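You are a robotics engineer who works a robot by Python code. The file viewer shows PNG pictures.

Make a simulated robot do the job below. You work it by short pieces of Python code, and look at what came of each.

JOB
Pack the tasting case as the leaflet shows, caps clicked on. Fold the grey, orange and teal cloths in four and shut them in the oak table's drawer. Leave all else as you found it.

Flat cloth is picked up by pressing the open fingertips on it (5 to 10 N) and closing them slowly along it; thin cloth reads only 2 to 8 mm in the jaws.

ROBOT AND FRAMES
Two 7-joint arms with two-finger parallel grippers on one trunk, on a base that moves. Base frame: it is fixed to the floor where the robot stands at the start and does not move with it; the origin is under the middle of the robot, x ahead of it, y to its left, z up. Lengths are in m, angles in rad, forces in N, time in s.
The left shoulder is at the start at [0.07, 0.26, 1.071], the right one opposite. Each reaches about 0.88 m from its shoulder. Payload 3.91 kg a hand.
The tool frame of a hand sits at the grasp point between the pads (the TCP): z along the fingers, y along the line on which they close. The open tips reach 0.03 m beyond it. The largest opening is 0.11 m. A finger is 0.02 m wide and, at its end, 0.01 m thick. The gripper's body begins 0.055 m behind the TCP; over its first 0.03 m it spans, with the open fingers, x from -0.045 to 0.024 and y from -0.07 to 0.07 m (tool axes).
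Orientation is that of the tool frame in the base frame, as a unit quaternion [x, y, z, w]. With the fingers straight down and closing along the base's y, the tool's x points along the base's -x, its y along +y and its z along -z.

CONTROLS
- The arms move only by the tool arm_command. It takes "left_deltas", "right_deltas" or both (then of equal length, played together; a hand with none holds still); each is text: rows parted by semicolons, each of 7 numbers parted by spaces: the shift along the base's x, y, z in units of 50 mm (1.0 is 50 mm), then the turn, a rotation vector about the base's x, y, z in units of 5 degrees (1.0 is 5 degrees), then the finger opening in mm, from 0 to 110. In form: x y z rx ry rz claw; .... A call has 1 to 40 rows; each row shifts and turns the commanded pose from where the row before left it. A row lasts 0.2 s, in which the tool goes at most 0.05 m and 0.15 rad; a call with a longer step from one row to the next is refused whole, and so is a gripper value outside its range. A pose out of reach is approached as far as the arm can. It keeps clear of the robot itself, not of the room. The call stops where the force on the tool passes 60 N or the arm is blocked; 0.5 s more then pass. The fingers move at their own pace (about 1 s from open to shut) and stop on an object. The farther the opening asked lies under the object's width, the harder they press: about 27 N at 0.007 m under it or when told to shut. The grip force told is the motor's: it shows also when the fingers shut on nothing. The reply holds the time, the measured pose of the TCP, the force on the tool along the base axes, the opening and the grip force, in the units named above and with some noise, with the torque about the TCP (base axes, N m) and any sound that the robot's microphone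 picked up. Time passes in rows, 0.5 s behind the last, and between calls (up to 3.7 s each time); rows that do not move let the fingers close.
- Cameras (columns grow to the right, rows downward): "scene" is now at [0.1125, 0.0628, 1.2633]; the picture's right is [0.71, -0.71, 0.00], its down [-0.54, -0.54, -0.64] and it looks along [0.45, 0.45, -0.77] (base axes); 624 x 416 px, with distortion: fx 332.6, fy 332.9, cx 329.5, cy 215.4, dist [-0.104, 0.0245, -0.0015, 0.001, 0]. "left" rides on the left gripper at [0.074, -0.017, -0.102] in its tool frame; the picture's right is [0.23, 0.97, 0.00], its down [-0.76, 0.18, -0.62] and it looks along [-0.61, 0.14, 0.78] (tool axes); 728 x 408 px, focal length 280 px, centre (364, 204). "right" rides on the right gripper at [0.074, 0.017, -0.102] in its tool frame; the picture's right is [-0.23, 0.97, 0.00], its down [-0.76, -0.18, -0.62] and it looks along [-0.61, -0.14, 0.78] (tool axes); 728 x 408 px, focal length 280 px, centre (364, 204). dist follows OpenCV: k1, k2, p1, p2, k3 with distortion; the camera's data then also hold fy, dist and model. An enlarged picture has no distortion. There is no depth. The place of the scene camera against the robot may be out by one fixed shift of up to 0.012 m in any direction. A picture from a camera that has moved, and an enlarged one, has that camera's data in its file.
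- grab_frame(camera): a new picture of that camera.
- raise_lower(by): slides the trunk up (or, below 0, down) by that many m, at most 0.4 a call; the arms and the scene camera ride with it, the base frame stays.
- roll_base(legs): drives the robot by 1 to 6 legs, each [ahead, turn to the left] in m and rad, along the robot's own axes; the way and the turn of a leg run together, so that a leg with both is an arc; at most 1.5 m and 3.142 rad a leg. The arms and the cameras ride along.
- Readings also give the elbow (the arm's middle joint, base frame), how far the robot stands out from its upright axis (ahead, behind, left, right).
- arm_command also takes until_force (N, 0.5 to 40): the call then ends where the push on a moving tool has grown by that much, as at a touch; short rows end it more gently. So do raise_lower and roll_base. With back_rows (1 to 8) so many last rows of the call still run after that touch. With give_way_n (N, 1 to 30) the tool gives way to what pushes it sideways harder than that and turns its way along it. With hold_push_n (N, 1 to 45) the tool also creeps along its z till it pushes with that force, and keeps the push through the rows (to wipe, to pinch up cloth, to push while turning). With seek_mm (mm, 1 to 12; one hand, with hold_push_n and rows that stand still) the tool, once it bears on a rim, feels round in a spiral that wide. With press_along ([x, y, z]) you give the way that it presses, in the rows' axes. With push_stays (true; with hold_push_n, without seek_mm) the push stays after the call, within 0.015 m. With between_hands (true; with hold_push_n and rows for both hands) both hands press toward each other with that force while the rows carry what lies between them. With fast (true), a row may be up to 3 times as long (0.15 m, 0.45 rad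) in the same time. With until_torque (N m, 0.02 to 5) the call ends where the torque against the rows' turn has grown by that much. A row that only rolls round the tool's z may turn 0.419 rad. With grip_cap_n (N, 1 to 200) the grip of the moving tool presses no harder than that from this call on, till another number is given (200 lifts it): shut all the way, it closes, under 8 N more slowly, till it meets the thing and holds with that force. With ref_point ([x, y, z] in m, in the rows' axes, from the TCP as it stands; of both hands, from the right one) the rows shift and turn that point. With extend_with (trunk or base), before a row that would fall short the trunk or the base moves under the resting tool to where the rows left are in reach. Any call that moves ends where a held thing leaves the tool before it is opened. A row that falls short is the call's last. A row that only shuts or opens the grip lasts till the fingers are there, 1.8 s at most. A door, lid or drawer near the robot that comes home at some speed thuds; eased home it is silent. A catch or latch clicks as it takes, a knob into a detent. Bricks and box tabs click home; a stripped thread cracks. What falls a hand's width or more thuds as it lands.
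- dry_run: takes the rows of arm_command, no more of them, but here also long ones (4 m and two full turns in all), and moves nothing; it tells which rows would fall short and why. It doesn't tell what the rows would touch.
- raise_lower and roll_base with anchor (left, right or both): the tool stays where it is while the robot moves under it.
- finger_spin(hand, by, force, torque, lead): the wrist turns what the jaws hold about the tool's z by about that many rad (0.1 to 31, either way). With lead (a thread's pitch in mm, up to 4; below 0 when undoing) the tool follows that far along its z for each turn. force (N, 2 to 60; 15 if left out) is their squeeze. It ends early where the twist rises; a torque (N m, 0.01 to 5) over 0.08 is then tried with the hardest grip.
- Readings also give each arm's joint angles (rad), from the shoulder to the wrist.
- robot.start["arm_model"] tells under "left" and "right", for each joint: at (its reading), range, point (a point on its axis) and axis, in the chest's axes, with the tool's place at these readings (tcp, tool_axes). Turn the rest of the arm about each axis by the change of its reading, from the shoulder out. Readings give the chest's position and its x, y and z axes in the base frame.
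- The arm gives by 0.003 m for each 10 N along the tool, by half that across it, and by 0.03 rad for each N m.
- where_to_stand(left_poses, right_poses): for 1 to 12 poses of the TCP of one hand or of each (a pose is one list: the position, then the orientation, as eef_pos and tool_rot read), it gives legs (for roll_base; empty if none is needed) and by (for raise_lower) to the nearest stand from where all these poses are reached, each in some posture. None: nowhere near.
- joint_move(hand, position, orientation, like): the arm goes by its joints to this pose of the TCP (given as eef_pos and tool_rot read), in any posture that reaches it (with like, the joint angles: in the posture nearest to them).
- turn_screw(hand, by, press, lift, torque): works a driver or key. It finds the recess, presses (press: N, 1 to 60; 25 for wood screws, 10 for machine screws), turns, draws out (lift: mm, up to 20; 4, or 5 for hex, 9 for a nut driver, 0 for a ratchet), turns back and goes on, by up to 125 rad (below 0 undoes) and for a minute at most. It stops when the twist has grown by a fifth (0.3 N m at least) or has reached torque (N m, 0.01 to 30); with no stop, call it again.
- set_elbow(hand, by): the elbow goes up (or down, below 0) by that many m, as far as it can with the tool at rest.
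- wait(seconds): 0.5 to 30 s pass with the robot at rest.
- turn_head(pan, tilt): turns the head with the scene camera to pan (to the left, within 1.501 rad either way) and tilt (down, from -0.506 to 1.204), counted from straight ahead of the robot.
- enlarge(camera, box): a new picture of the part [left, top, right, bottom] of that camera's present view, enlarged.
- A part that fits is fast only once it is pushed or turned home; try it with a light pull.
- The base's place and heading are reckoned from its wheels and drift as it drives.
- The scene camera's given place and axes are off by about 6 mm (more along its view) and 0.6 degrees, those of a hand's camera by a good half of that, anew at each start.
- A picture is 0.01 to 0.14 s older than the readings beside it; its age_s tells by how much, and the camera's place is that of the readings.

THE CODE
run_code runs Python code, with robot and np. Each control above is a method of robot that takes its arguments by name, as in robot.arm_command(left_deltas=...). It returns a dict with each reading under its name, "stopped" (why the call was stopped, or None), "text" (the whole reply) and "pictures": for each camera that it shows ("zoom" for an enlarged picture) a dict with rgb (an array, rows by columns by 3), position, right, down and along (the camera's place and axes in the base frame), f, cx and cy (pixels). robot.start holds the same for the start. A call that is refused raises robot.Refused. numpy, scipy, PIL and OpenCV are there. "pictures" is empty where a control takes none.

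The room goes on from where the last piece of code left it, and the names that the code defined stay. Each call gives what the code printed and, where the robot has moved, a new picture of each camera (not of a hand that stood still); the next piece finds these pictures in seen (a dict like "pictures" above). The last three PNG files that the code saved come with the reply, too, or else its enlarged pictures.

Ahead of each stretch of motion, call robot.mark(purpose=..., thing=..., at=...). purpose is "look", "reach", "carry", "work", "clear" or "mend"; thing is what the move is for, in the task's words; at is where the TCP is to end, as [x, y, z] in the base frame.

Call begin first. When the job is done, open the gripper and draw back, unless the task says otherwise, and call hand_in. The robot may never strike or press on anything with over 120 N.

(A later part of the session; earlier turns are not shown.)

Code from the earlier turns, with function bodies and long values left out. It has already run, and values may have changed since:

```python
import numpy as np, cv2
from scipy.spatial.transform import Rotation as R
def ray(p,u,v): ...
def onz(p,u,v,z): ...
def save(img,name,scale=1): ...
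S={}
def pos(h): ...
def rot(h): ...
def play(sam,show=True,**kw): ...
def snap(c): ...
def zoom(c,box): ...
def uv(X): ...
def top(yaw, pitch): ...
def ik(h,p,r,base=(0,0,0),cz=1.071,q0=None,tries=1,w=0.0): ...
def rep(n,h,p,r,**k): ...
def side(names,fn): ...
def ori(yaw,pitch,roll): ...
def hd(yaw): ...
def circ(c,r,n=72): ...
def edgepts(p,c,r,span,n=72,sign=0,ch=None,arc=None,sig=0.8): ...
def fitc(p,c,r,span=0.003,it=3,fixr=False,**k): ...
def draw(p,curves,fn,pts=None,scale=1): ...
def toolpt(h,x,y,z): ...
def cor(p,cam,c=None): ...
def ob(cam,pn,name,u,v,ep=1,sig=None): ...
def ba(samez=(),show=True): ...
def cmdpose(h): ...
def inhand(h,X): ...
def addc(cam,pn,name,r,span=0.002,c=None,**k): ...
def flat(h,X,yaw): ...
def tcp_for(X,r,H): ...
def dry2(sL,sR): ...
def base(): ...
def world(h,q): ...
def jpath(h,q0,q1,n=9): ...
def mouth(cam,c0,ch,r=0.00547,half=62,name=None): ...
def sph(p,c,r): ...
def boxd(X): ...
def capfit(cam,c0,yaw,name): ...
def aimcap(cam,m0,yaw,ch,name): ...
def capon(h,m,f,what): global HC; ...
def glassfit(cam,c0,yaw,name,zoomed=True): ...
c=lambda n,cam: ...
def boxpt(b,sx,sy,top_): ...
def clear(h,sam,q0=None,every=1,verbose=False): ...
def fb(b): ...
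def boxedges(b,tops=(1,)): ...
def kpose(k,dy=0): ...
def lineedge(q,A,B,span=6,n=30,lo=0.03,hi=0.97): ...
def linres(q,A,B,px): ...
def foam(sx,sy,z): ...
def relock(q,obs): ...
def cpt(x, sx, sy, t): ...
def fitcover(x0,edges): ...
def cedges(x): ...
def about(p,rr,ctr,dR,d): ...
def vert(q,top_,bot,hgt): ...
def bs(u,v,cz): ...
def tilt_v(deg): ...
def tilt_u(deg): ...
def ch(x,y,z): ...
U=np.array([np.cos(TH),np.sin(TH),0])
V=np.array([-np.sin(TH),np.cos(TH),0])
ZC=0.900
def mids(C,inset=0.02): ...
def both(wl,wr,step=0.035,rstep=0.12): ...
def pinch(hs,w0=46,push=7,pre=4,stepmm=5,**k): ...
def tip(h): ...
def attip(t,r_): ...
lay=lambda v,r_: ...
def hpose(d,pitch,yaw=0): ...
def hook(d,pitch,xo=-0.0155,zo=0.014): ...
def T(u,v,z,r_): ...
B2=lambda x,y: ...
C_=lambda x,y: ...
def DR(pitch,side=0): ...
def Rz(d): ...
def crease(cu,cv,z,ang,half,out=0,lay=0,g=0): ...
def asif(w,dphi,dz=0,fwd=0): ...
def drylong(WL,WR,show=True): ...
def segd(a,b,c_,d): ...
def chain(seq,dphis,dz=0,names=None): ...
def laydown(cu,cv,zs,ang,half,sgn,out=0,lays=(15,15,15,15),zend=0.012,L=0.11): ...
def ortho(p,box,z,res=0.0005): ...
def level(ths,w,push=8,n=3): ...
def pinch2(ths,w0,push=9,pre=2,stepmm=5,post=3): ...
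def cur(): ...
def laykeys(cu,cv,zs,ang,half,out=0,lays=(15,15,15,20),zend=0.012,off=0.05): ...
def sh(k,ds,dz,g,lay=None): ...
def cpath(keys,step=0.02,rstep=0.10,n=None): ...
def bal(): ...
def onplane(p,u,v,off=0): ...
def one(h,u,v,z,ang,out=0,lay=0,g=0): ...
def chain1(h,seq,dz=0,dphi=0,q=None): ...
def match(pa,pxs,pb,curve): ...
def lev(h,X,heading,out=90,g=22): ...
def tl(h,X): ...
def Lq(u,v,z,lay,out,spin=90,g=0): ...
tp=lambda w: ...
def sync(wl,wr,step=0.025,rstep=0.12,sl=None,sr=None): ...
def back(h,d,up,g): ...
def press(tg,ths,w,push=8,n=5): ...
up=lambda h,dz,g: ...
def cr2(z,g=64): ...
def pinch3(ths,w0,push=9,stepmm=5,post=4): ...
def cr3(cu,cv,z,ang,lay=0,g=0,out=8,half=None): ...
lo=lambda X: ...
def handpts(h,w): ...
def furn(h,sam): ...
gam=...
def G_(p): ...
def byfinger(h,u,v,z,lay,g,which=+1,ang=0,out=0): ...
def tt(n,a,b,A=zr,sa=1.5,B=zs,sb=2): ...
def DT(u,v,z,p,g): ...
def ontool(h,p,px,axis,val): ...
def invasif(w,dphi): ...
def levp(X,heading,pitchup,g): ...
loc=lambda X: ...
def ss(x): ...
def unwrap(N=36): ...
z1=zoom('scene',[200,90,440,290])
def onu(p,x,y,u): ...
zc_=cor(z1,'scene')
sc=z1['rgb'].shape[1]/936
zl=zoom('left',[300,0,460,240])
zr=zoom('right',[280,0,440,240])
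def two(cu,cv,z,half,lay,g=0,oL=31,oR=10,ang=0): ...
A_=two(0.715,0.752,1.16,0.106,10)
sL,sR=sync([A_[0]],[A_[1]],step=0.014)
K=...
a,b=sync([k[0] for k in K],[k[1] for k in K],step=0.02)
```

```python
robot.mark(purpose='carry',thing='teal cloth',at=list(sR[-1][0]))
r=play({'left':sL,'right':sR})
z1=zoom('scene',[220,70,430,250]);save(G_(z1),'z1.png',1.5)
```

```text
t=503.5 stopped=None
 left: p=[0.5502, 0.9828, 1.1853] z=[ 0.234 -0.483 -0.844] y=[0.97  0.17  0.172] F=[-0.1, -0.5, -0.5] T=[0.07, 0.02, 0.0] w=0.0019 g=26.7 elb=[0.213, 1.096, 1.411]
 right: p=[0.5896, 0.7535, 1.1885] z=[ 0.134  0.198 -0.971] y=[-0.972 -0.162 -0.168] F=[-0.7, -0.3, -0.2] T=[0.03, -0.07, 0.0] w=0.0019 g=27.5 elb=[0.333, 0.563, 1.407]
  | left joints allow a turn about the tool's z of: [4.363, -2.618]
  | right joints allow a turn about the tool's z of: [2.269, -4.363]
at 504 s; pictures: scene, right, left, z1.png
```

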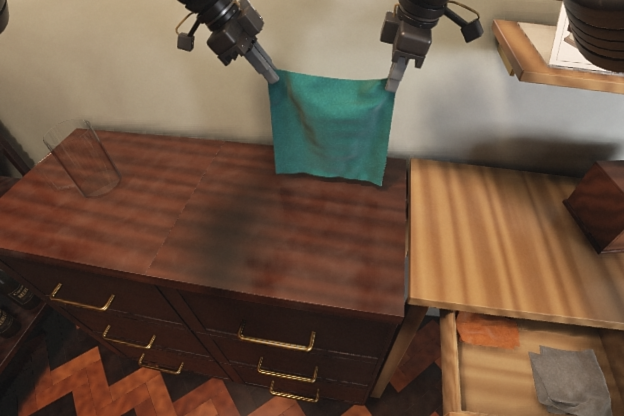

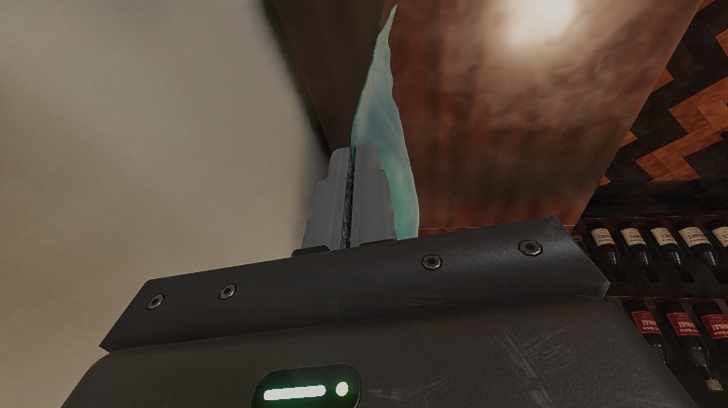

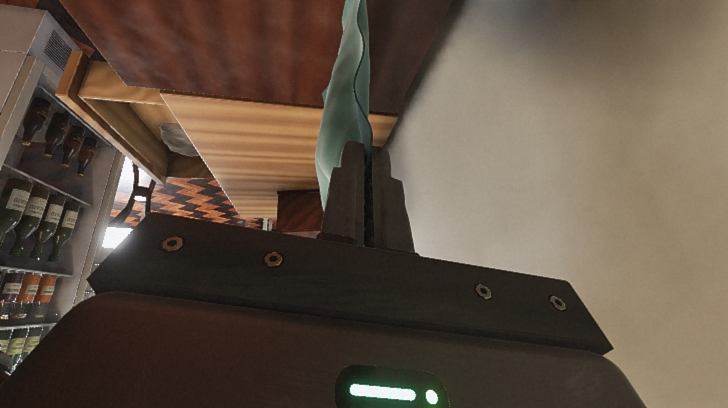

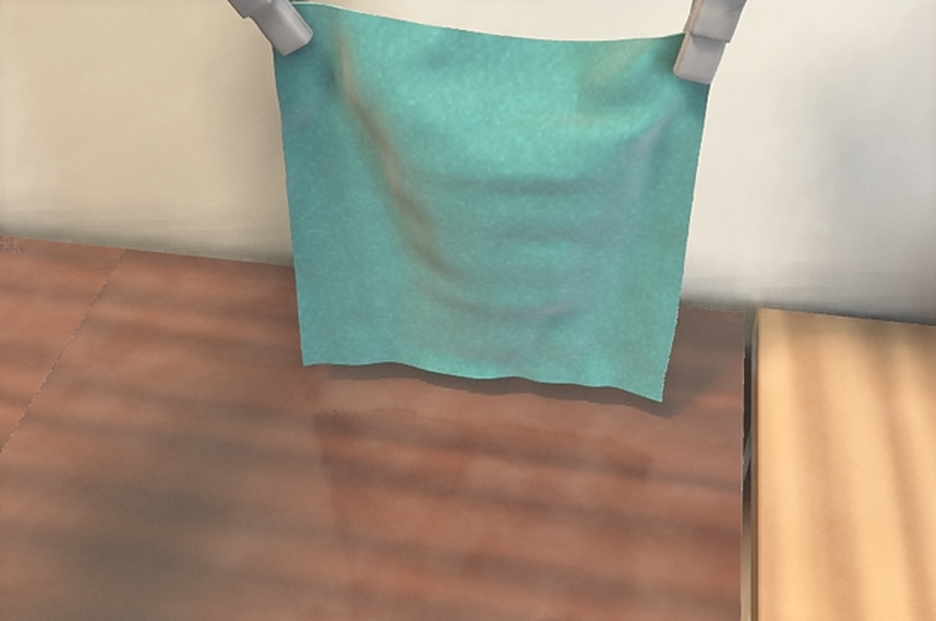

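```python
K=[two(0.712,0.752,1.14,0.108,12),two(0.69,0.752,1.115,0.108,15),two(0.60,0.752,1.025,0.108,24),two(0.52,0.752,0.952,0.108,32),two(0.462,0.752,0.9145,0.108,36)]
a,b=sync([k[0] for k in K],[k[1] for k in K],step=0.016);print(len(a))
if dry2(a,b):
    robot.mark(purpose='carry',thing='teal cloth',at=list(b[-1][0]))
    r=play({'left':a,'right':b})
    ps=snap('scene');z1=zoom('scene',[220,150,440,320]);save(G_(z1),'z1.png',1.5)
    save(ortho(G_(cor(z1,'scene')),(0.40,0.76,0.58,0.94),ZC+0.002),'o.png')
```

```text
26
every row is in reach
t=510.3 stopped=None
 left: p=[0.2891, 0.9395, 0.9358] z=[ 0.587 -0.419 -0.693] y=[0.796 0.138 0.59 ] F=[0.2, -0.5, -0.3] T=[0.06, 0.02, -0.01] w=0.0019 g=26.3 elb=[0.066, 1.268, 1.216]
 right: p=[0.3291, 0.7052, 0.9385] z=[ 0.541  0.273 -0.796] y=[-0.797 -0.138 -0.588] F=[-0.5, 0.3, -0.3] T=[-0.06, -0.08, -0.04] w=0.0019 g=26.6 elb=[0.359, 0.575, 1.307]
  | left joints allow a turn about the tool's z of: [3.491, -2.443]
  | right joints allow a turn about the tool's z of: [0.524, -5.411]
at 510 s; pictures: scene, right, left, z1.png, o.png
```

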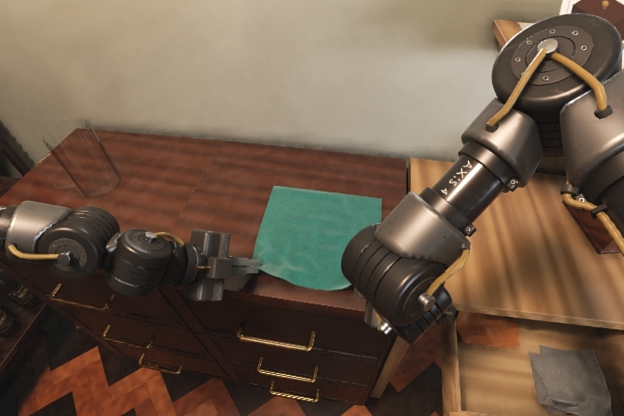

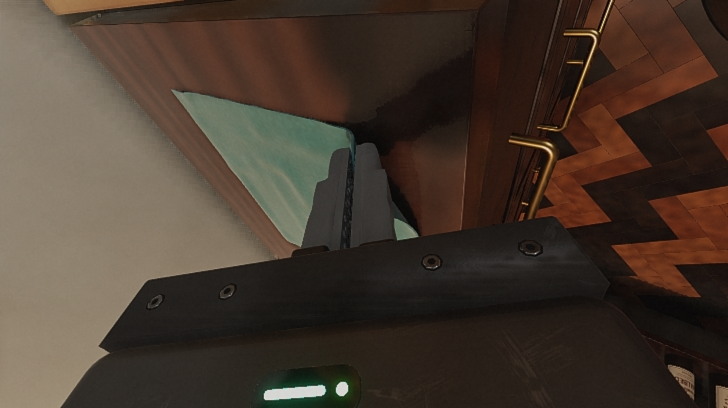

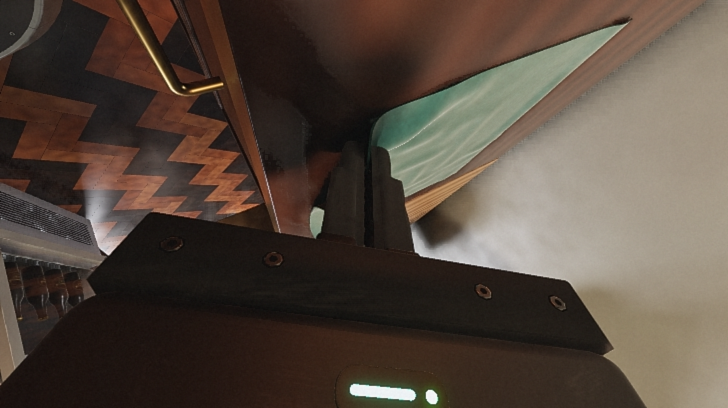

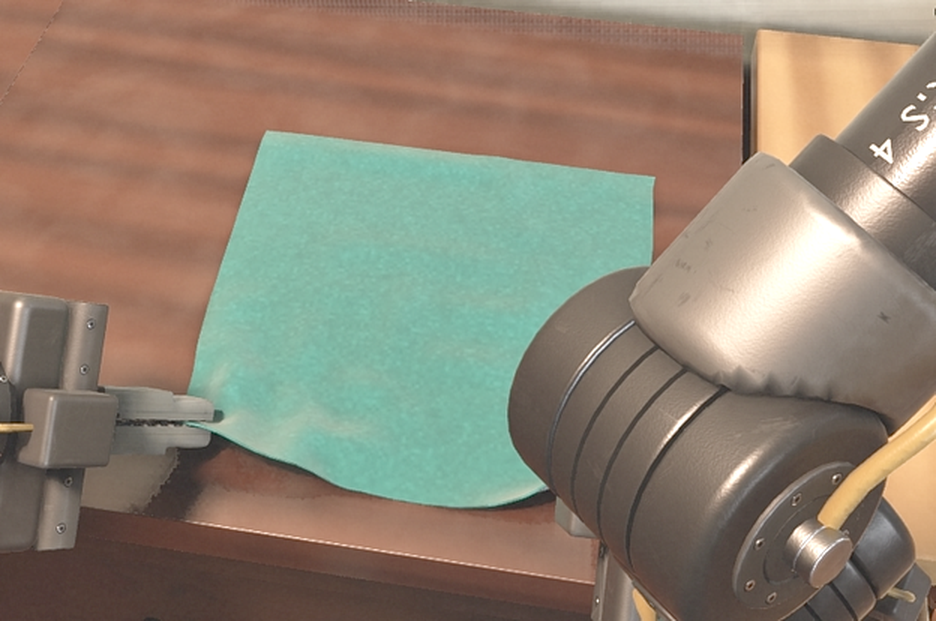

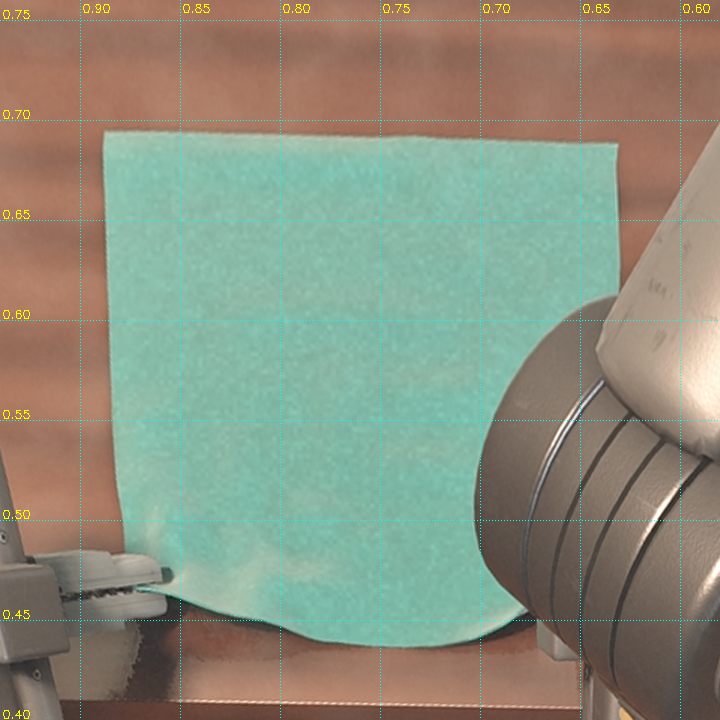

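```python
L0=(pos('left'),rot('left'),13);R0=(pos('right'),rot('right'),13)
L1=(pos('left')-0.036*rot('left').apply([0,0,1])-0.004*U,rot('left'),13);R1=(pos('right')-0.036*rot('right').apply([0,0,1])-0.004*U,rot('right'),13)
L2=(L1[0]+[0,0,0.025],L1[1],20);R2=(R1[0]+[0,0,0.025],R1[1],20)
H=crease(0.567,0.756,ZC+0.05,-1.3,0.106,0,0,42)
a,b=sync([L1,L2,H[0]],[R1,R2,H[1]],step=0.016,sl=L0,sr=R0)
a=[L0,L0]+a;b=[R0,R0]+b;print(len(a))
if dry2(a,b):
    robot.mark(purpose='clear',thing='teal cloth',at=list(R2[0]))
    k=8
    play({'left':a,'right':b})
    z1=zoom('scene',[220,150,440,320]);pl=snap('left');pr=snap('right')
    bb=(0.40,0.74,0.59,0.93)
    save(np.hstack([ortho(G_(cor(p,n)),bb,ZC+0.002) for p,n in((z1,'scene'),(pl,'left'),(pr,'right'))]),'o.png')
```

```text
18
every row is in reach
t=514.8 stopped=None
 left: p=[0.4124, 0.9468, 0.9798] z=[-0.003  0.003 -1.   ] y=[ 0.99   0.144 -0.003] F=[0.1, -0.5, -0.2] T=[0.06, 0.01, 0.0] w=0.0408 g=0.0 elb=[0.245, 1.085, 1.346]
 right: p=[0.4442, 0.7382, 0.9796] z=[-0.     0.003 -1.   ] y=[-0.989 -0.148 -0.   ] F=[-0.7, -0.3, -0.5] T=[0.04, -0.1, -0.01] w=0.0408 g=0.1 elb=[0.374, 0.525, 1.336]
  | left joints allow a turn about the tool's z of: [4.363, -1.92]
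  | right joints allow a turn about the tool's z of: [1.571, -4.712]
at 515 s; pictures: scene, right, left
```

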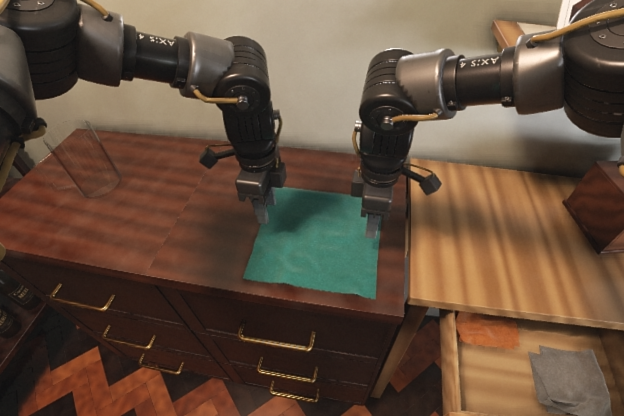

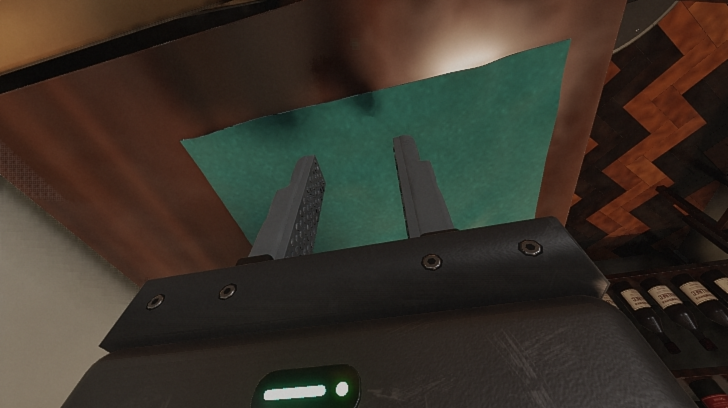

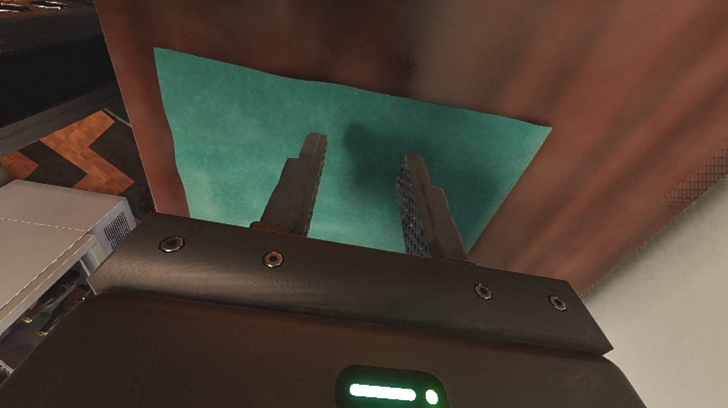

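```python
bb=(0.41,0.72,0.60,0.91)
save(np.hstack([ortho(G_(cor(p,n)),bb,ZC+0.002,0.0006) for p,n in((z1,'scene'),(pl,'left'),(pr,'right'))]),'oo.png')
cl,cr_=cor(pl,'left'),cor(pr,'right')
for n,p,q in(('L near',cl,(154,46.5)),('L far',cl,(552,127)),('L mid',cl,(350,87)),('R far',cr_,(180,140)),('R near',cr_,(571,38)),('R mid',cr_,(370,92))): print(n,uv(onz(p,*q,ZC+0.002)).round(4))
save(G_(z1),'z1.png',1.5)
```

```text
L near [0.4429 0.8834 0.902 ]
L far [0.693  0.8865 0.902 ]
L mid [0.5561 0.8843 0.902 ]
R far [0.6854 0.6298 0.902 ]
R near [0.4356 0.6316 0.902 ]
R mid [0.55   0.6317 0.902 ]
at 515 s; pictures: oo.png, z1.png
```

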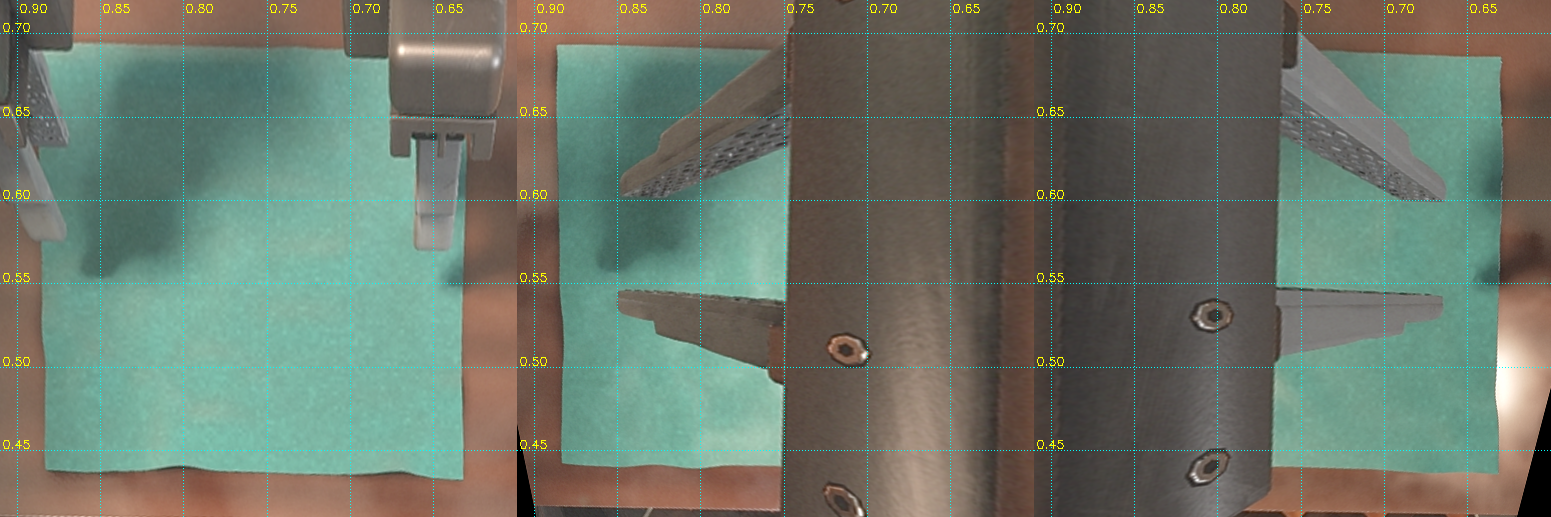

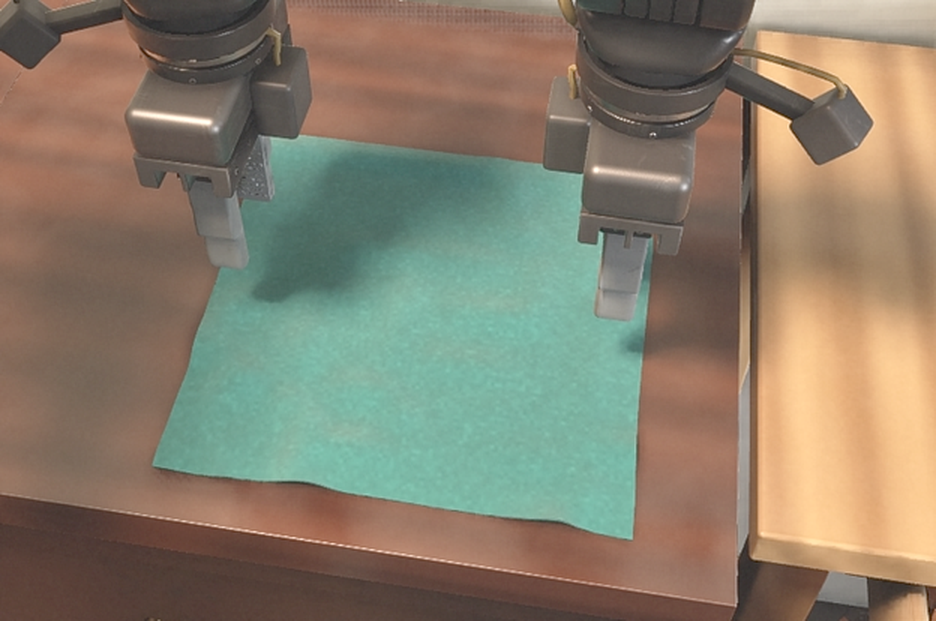

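```python
tg={'left':one('left',0.571,0.8625,ZC+0.002,-1.3,0,0,42),'right':one('right',0.5635,0.653,ZC+0.002,-1.3,0,0,42)}
T0={h:np.array(S[h+'_ft_torque']) for h in tg}
a,b=sync([tg['left']],[tg['right']],step=0.014)
robot.mark(purpose='reach',thing='teal cloth',at=list(tg['right'][0]))
play({'left':a,'right':b})
press(tg,{'left':0,'right':0},42,push=8,n=5)
```

```text
t=516.4 stopped=None
 left: p=[0.4147, 0.9478, 0.9319] z=[-0.     0.003 -1.   ] y=[0.99  0.144 0.   ] F=[-0.1, -0.3, 0.2] T=[0.04, -0.03, -0.01] w=0.0408 g=0.1 elb=[0.254, 1.08, 1.314]
 right: p=[0.4435, 0.7396, 0.9323] z=[-0.     0.003 -1.   ] y=[-0.989 -0.148 -0.   ] F=[-0.2, -0.1, -0.2] T=[0.03, -0.03, 0.0] w=0.0408 g=0.2 elb=[0.376, 0.534, 1.305]
  | left joints allow a turn about the tool's z of: [4.363, -1.92]
  | right joints allow a turn about the tool's z of: [1.571, -4.712]
left F [0.4 0.9 9.7] T about crease 0.096 centre of pressure (far +) -0.0115 tip [0.5714 0.8623 0.9014] y.z 0.0011
right F [ 0.7 -0.2  7.7] T about crease 0.12 centre of pressure (far +) -0.0182 tip [0.5635 0.6524 0.9015] y.z -0.0009
at 518 s; pictures: scene, right, left
```

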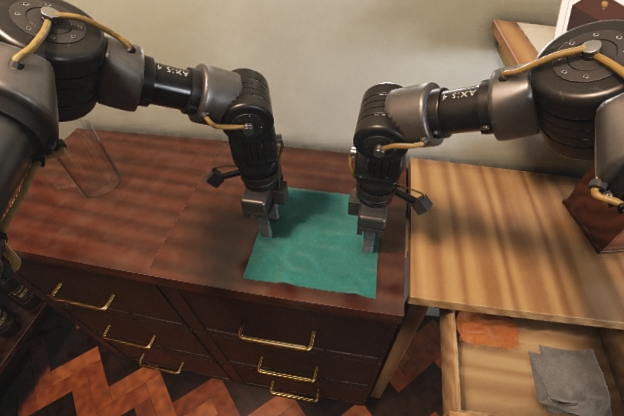

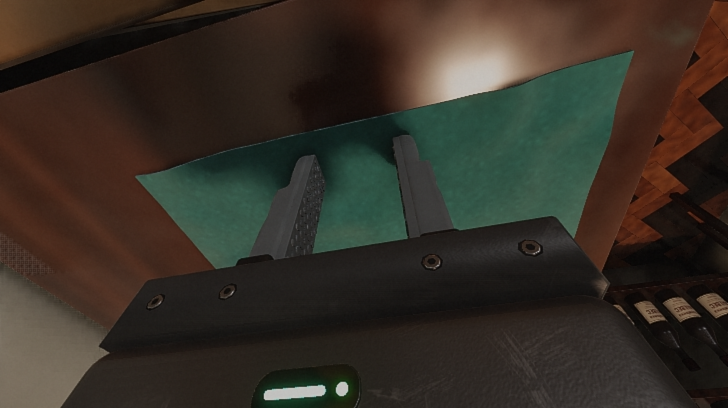

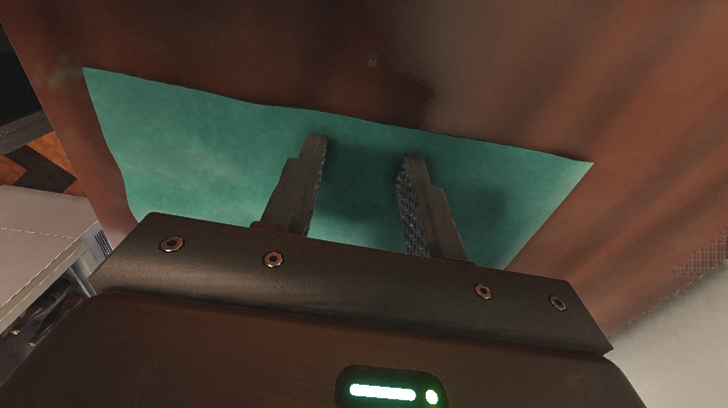

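```python
T0={'left':np.array([0.05,-0.01,-0.005]),'right':np.array([0.035,-0.065,-0.005])}
robot.mark(purpose='reach',thing='teal cloth',at=list(pos('right')))
press(tg,{'left':0.0055,'right':0.0055},42,push=8,n=3)
```

```text
left F [0.  0.1 8.7] T about crease 0.005 centre of pressure (far +) -0.0006 tip [0.5715 0.8623 0.9014] y.z -0.0015
right F [ 0.3 -0.2  5.7] T about crease -0.089 centre of pressure (far +) 0.0142 tip [0.5634 0.6523 0.9016] y.z 0.0028
at 519 s; pictures: scene
```

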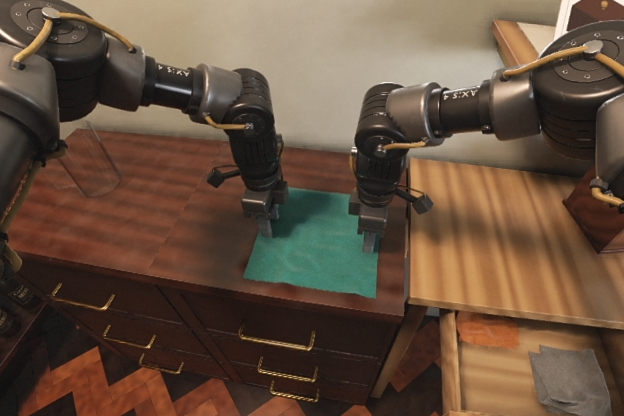

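```python
def pinch4(dth,w0,push=9,stepmm=5,post=4,pre=2):
    ws=[w0]*pre+list(np.arange(w0-stepmm,13.5,-stepmm))+[0]*post
    sam={}
    for h,th in dth.items():
        x=rot(h).apply([1,0,0]);r_=R.from_rotvec(x*np.sign(x@V)*th)*rot(h)
        sam[h]=[(attip(tip(h),r_)[0],r_,float(w)) for w in ws]
    return play(sam,hold_push_n=push)
```

```text
at 519 s; pictures: none, as the robot has not moved
```

```python
robot.mark(purpose='work',thing='teal cloth',at=list(pos('right')))
r=pinch4({'left':0.0,'right':-0.0022},42)
pl=snap('left');pr=snap('right');z1=zoom('scene',[220,150,440,320])
cl,cr_=cor(pl,'left'),cor(pr,'right')
save(np.hstack([ortho(G_(cor(p,n)),bb,ZC+0.002,0.0006) for p,n in((z1,'scene'),(pl,'left'),(pr,'right'))]),'oo.png')
```

```text
t=526.7 stopped=None
 left: p=[0.4139, 0.9468, 0.9314] z=[-0.006  0.002 -1.   ] y=[ 0.988  0.155 -0.005] F=[-0.7, -1.6, 9.2] T=[0.1, 0.05, 0.0] w=0.0081 g=3.8 elb=[0.255, 1.079, 1.312]
 right: p=[0.4422, 0.7397, 0.9316] z=[-0.003  0.003 -1.   ] y=[-0.989 -0.147  0.003] F=[-0.7, -0.4, 9.4] T=[-0.13, -0.03, -0.02] w=0.0024 g=22.2 elb=[0.376, 0.535, 1.302]
  | left joints allow a turn about the tool's z of: [4.363, -1.92]
  | right joints allow a turn about the tool's z of: [1.745, -4.712]
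at 527 s; pictures: scene, right, left, oo.png
```

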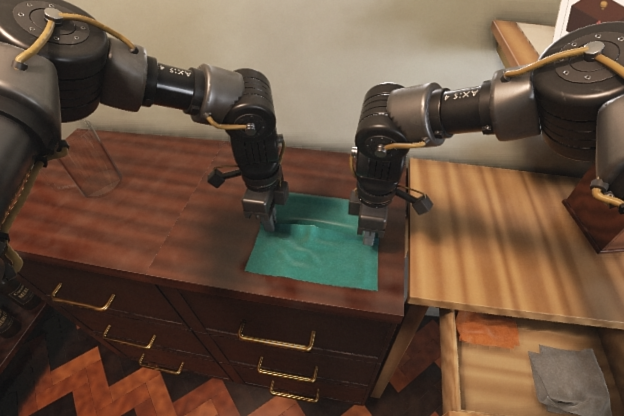

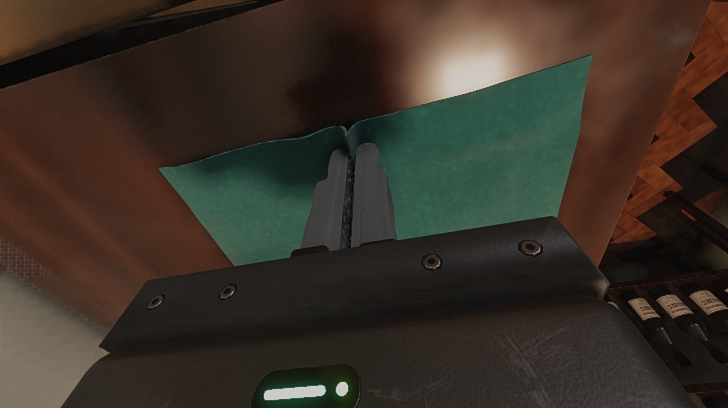

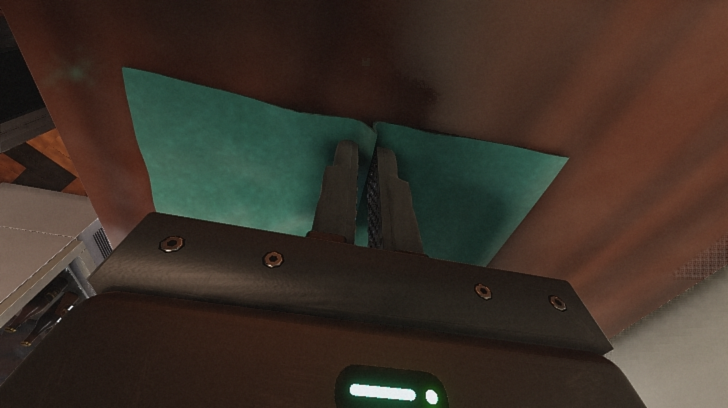

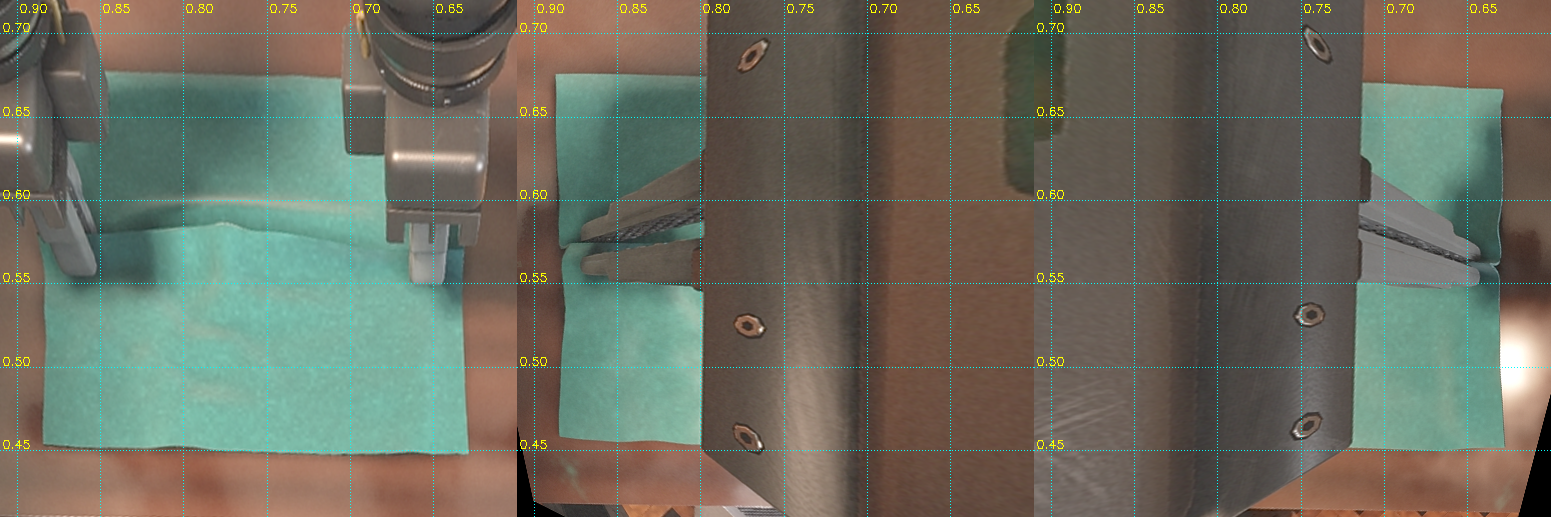

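```python
zl=zoom('left',[300,90,440,200]);zr=zoom('right',[280,90,420,200])
save(np.hstack([gam(zl),gam(zr)]),'h.png')
z2=zoom('scene',[245,195,395,260]);save(G_(z2),'z2.png',2)
```

```text
at 527 s; pictures: h.png, z2.png
```

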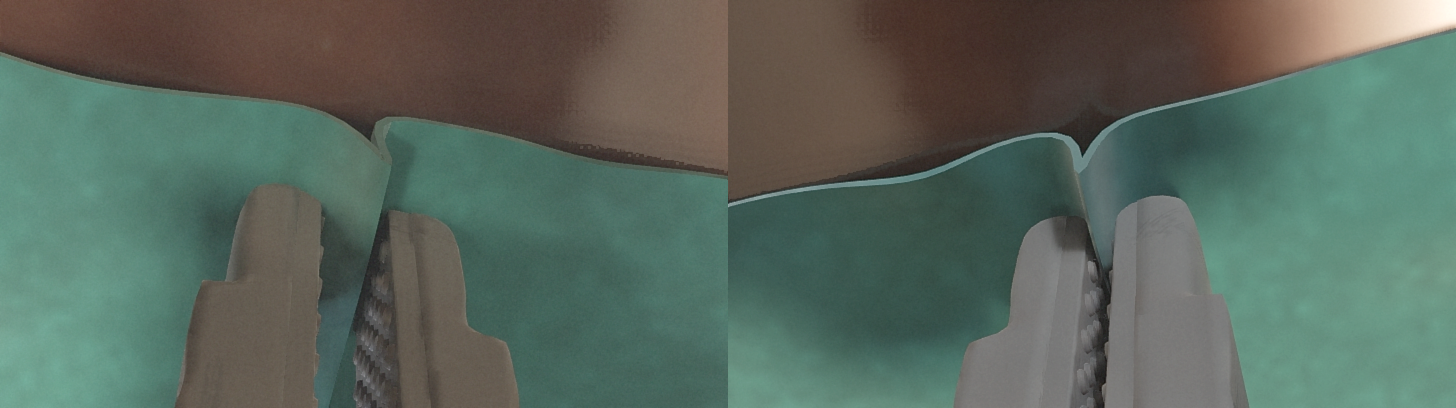

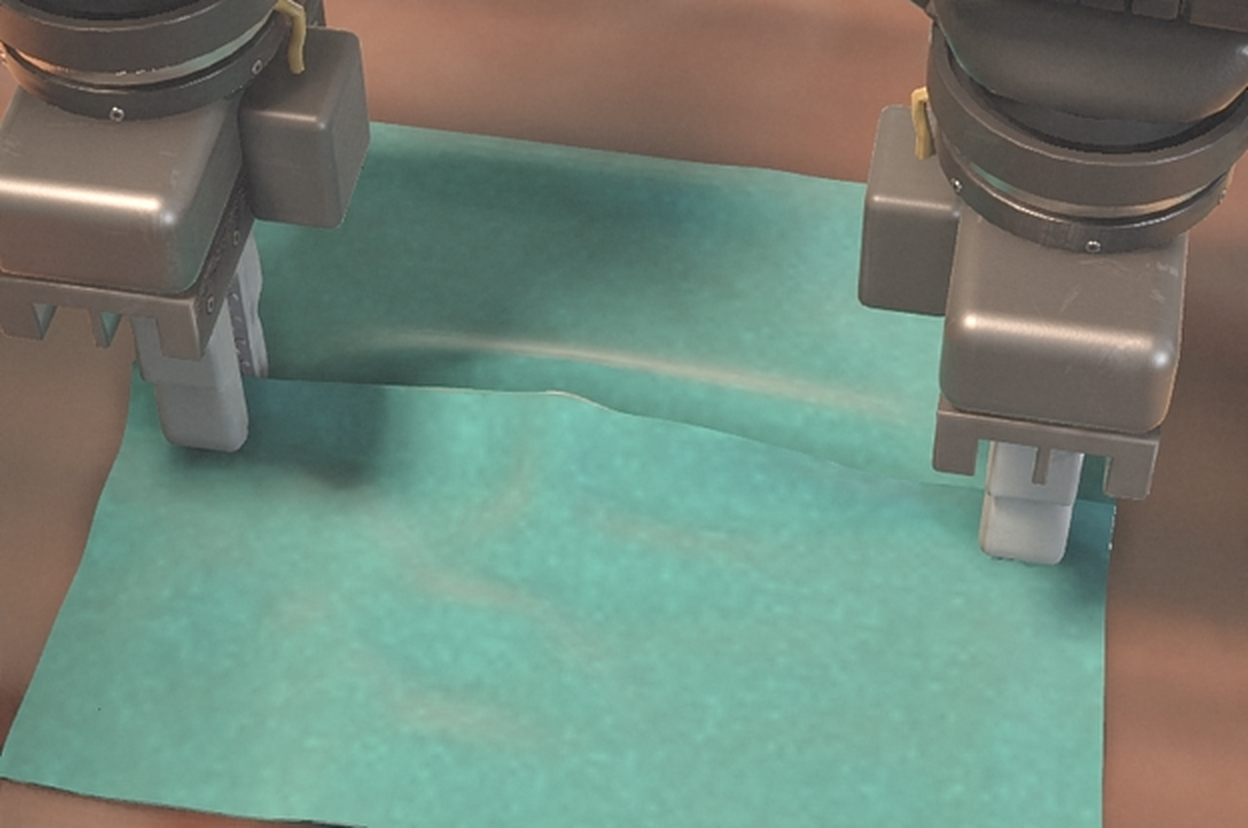

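```python
robot.mark(purpose='mend',thing='teal cloth',at=list(pos('left')))
s=[(pos('left'),rot('left'),g) for g in(13,0,0,0)]
r=play({'left':s},hold_push_n=7)
zl=zoom('left',[300,90,440,200]);save(gam(zl),'h.png')
```

```text
t=532.7 stopped=None
 left: p=[0.4136, 0.9469, 0.9314] z=[-0.005  0.004 -1.   ] y=[ 0.988  0.152 -0.004] F=[-1.5, 0.0, 7.0] T=[0.11, 0.04, -0.01] w=0.0046 g=3.0 elb=[0.255, 1.079, 1.312]
 right: p=[0.4422, 0.7397, 0.9316] z=[-0.004  0.001 -1.   ] y=[-0.989 -0.147  0.004] F=[-1.1, -1.3, 9.7] T=[-0.09, -0.06, -0.02] w=0.0024 g=21.8 elb=[0.376, 0.535, 1.302]
  | left joints allow a turn about the tool's z of: [4.363, -1.92]
at 533 s; pictures: scene, left, h.png
```

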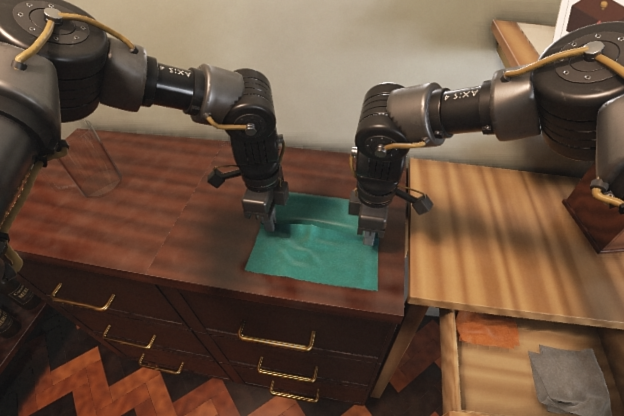

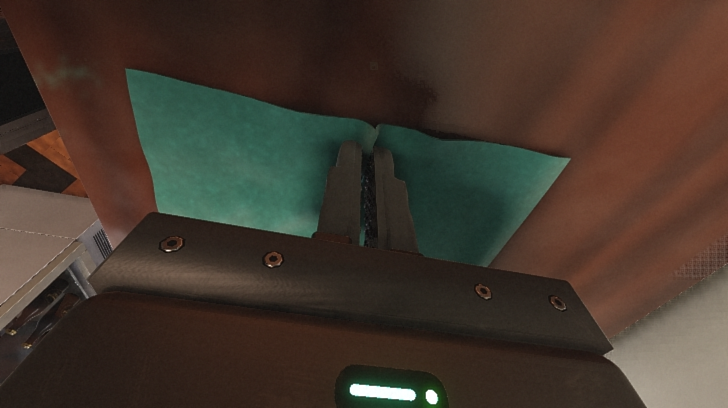

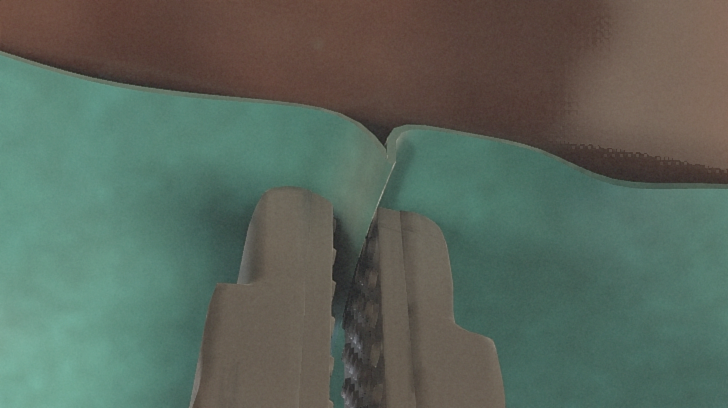

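```python
robot.mark(purpose='mend',thing='teal cloth',at=list(pos('left')))
s=[(pos('left')+[0,0,0.0008],rot('left'),g) for g in(0,13,0,0)]
r=play({'left':s},hold_push_n=2)
zl=zoom('left',[300,90,440,200]);save(gam(zl),'h.png')
```

```text
t=534.5 stopped=None
 left: p=[0.4138, 0.9472, 0.9315] z=[-0.003 -0.003 -1.   ] y=[ 0.989  0.15  -0.003] F=[-0.6, -0.4, 3.7] T=[0.04, 0.02, 0.01] w=0.0024 g=26.7 elb=[0.254, 1.081, 1.312]
 right: p=[0.4423, 0.7398, 0.9316] z=[-0.004  0.001 -1.   ] y=[-0.989 -0.147  0.004] F=[-1.4, -1.3, 9.3] T=[-0.09, 0.0, -0.03] w=0.0024 g=22.4 elb=[0.376, 0.535, 1.302]
  | left joints allow a turn about the tool's z of: [4.363, -1.92]
at 535 s; pictures: scene, h.png
```

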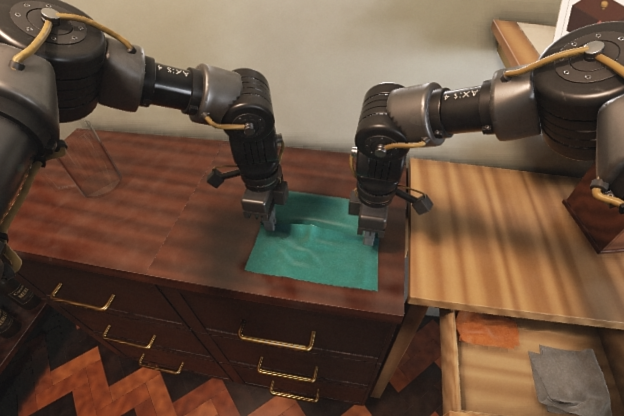

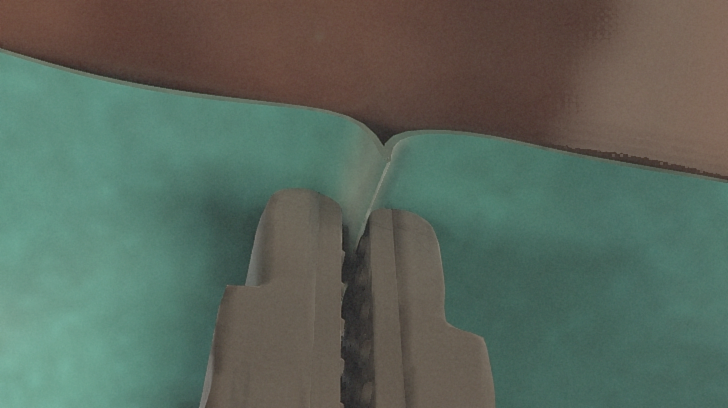

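```python
c0=cur();print(np.round(c0,4));hf=c0[4]
LK=laykeys(0.578,0.741,ZC,-50,hf)
keys=[c0+[0,0,0],[c0[0],c0[1],ZC+0.05,c0[3],hf,0,0,0],[c0[0]+0.005,c0[1]-0.005,ZC+0.128,-6,hf,0,0,0],LK[0]]
a,b=cpath(keys,step=0.016,rstep=0.07);print(len(a))
ok=dry2(a,b);clear('right',b,every=3)
a2,b2=cpath(LK,step=0.014);chain(list(zip(a,b))[::5]+list(zip(a2,b2))[::4],[0]*30)
print(np.round(LK,3))
```

```text
[ 0.5666  0.7573  0.9016 -2.0851  0.1046]
22
every row is in reach
right least shelf clearance (np.float64(0.109), 'fore', 0)
0 L err 0.00 m 0.38 [ 1.79  0.31 -2.19  1.57 -1.02  0.21  1.18] | R err 0.00 m 0.34 [ 1.76 -0.06 -2.13  1.37 -1.04  0.29  1.52] | arms 0.209
1 L err 0.00 m 0.36 [ 1.95  0.32 -2.15  1.6  -1.11  0.34  1.17] | R err 0.00 m 0.34 [ 1.91 -0.03 -2.06  1.42 -1.12  0.4   1.55] | arms 0.209
2 L err 0.00 m 0.34 [ 2.01  0.27 -2.16  1.51 -1.13  0.44  1.02] | R err 0.00 m 0.30 [ 1.97 -0.   -2.02  1.47 -1.16  0.44  1.66] | arms 0.209
3 L err 0.00 m 0.36 [ 1.99  0.16 -2.21  1.33 -1.03  0.47  0.73] | R err 0.00 m 0.27 [ 1.99  0.04 -1.99  1.59 -1.2   0.32  2.  ] | arms 0.209
4 L err 0.01 m 0.26 [ 1.93  0.   -2.3   1.01 -0.81  0.62  0.35] | R err 0.00 m 0.17 [ 2.01 -0.02 -2.02  1.61 -1.3   0.26  2.44] | arms 0.198
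5 L err 0.00 m 0.28 [ 1.91  0.01 -2.29  1.   -0.81  0.61  0.3 ] | R err 0.00 m 0.18 [ 2.01 -0.05 -2.04  1.61 -1.29  0.27  2.49] | arms 0.196
6 L err 0.00 m 0.32 [ 1.89  0.13 -2.25  1.2  -0.79  0.45  0.32] | R err 0.00 m 0.20 [ 1.96 -0.12 -2.04  1.63 -1.27  0.22  2.6 ] | arms 0.203
7 L err 0.00 m 0.33 [ 1.85  0.24 -2.23  1.35 -0.77  0.32  0.32] | R err 0.00 m 0.19 [ 1.89 -0.21 -2.05  1.62 -1.25  0.18  2.68] | arms 0.206
8 L err 0.00 m 0.35 [ 1.8   0.36 -2.22  1.5  -0.73  0.18  0.3 ] | R err 0.00 m 0.07 [ 1.83 -0.33 -2.08  1.58 -1.26  0.14  2.76] | arms 0.209
[[  0.636   0.672   1.035 -50.      0.105   0.     15.      0.   ]
 [  0.61    0.703   1.    -50.      0.105   0.     15.      0.   ]
 [  0.578   0.741   0.952 -50.      0.105   0.     15.      0.   ]
 [  0.546   0.779   0.912 -50.      0.105   0.     20.      0.   ]]
at 535 s; pictures: scene
```

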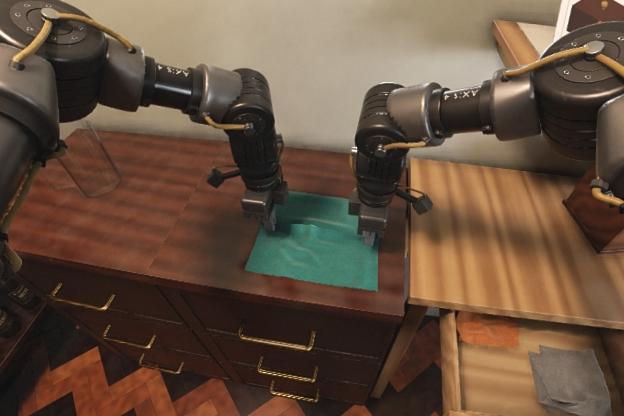

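```python
robot.mark(purpose='work',thing='teal cloth',at=list(b[-1][0]))
r=play({'left':a,'right':b})
z1=zoom('scene',[260,120,480,290]);save(G_(z1),'z1.png',1.5)
```

```text
t=539.5 stopped=None
 left: p=[0.5731, 0.8563, 1.0623] z=[ 0.2   -0.163 -0.966] y=[ 0.737 -0.625  0.258] F=[-0.2, -0.6, -0.3] T=[0.07, -0.02, 0.03] w=0.0024 g=26.8 elb=[0.278, 0.966, 1.357]
 right: p=[0.4384, 0.6961, 1.0595] z=[ 0.194 -0.168 -0.967] y=[-0.74   0.621 -0.256] F=[-0.3, 0.0, -0.4] T=[-0.02, -0.07, 0.02] w=0.0024 g=22.6 elb=[0.348, 0.523, 1.41]
  | left joints allow a turn about the tool's z of: [3.491, -3.316]
  | right joints allow a turn about the tool's z of: [0.524, -5.585]
at 540 s; pictures: scene, right, left, z1.png
```

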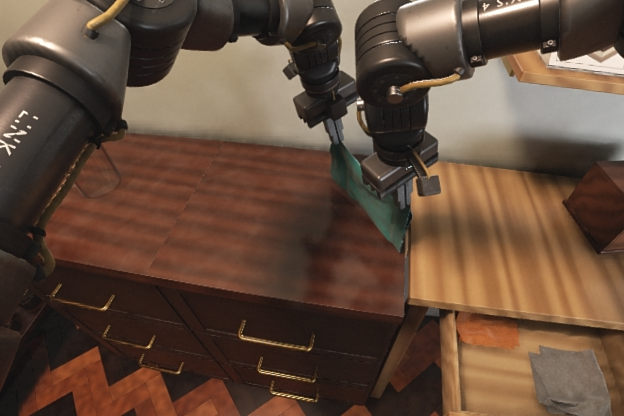

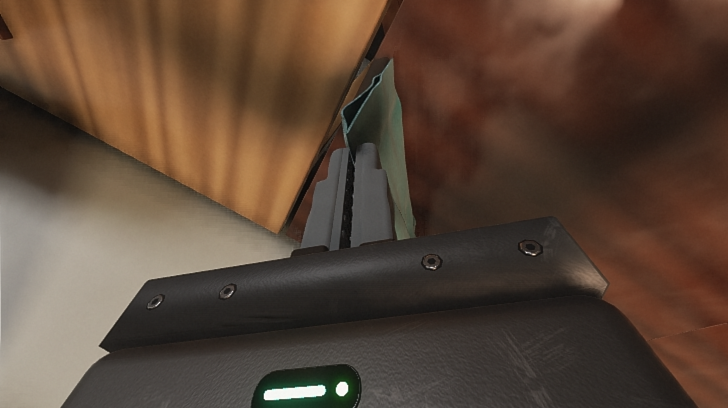

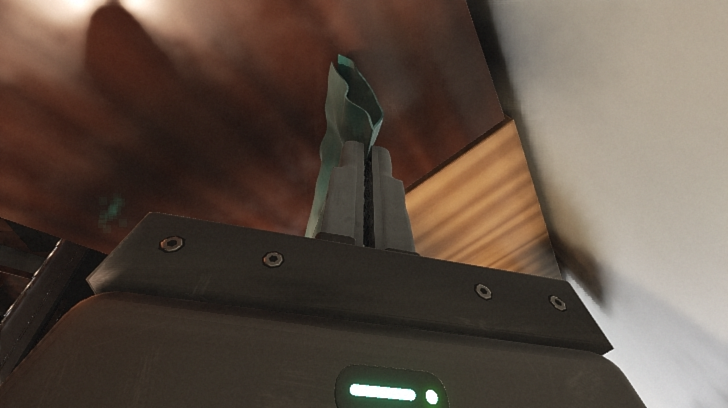

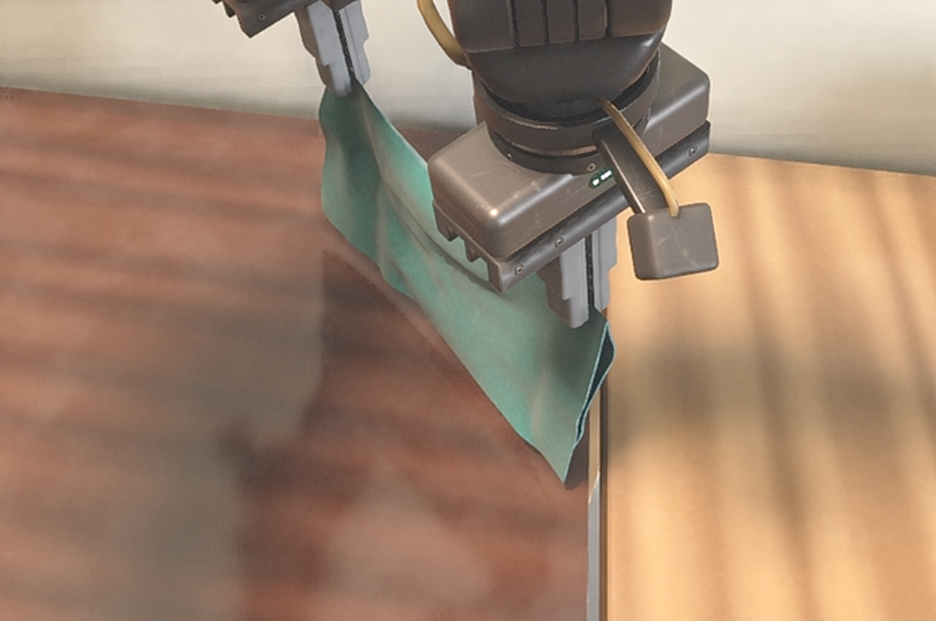

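```python
LK2=[list(k) for k in LK]
for k in LK2[1:]: k[4]=hf+0.001
a2,b2=cpath(LK2,step=0.014);print(len(a2))
if dry2(a2,b2):
    robot.mark(purpose='work',thing='teal cloth',at=list(b2[-1][0]))
    r=play({'left':a2,'right':b2})
    z1=zoom('scene',[240,150,460,320]);save(G_(z1),'z1.png',1.5)
```

```text
16
every row is in reach
t=543.8 stopped=None
 left: p=[0.4642, 0.9496, 0.94] z=[ 0.255 -0.22  -0.942] y=[ 0.721 -0.605  0.337] F=[0.0, -0.6, -0.1] T=[0.08, 0.0, 0.03] w=0.0024 g=27.1 elb=[0.227, 1.133, 1.299]
 right: p=[0.3285, 0.7876, 0.9406] z=[ 0.262 -0.215 -0.941] y=[-0.717  0.609 -0.339] F=[0.0, 0.2, 0.0] T=[-0.03, -0.02, -0.01] w=0.0024 g=21.6 elb=[0.308, 0.652, 1.317]
  | left joints allow a turn about the tool's z of: [3.316, -2.967]
  | right joints allow a turn about the tool's z of: [0.175, -5.76]
at 544 s; pictures: scene, right, left, z1.png
```

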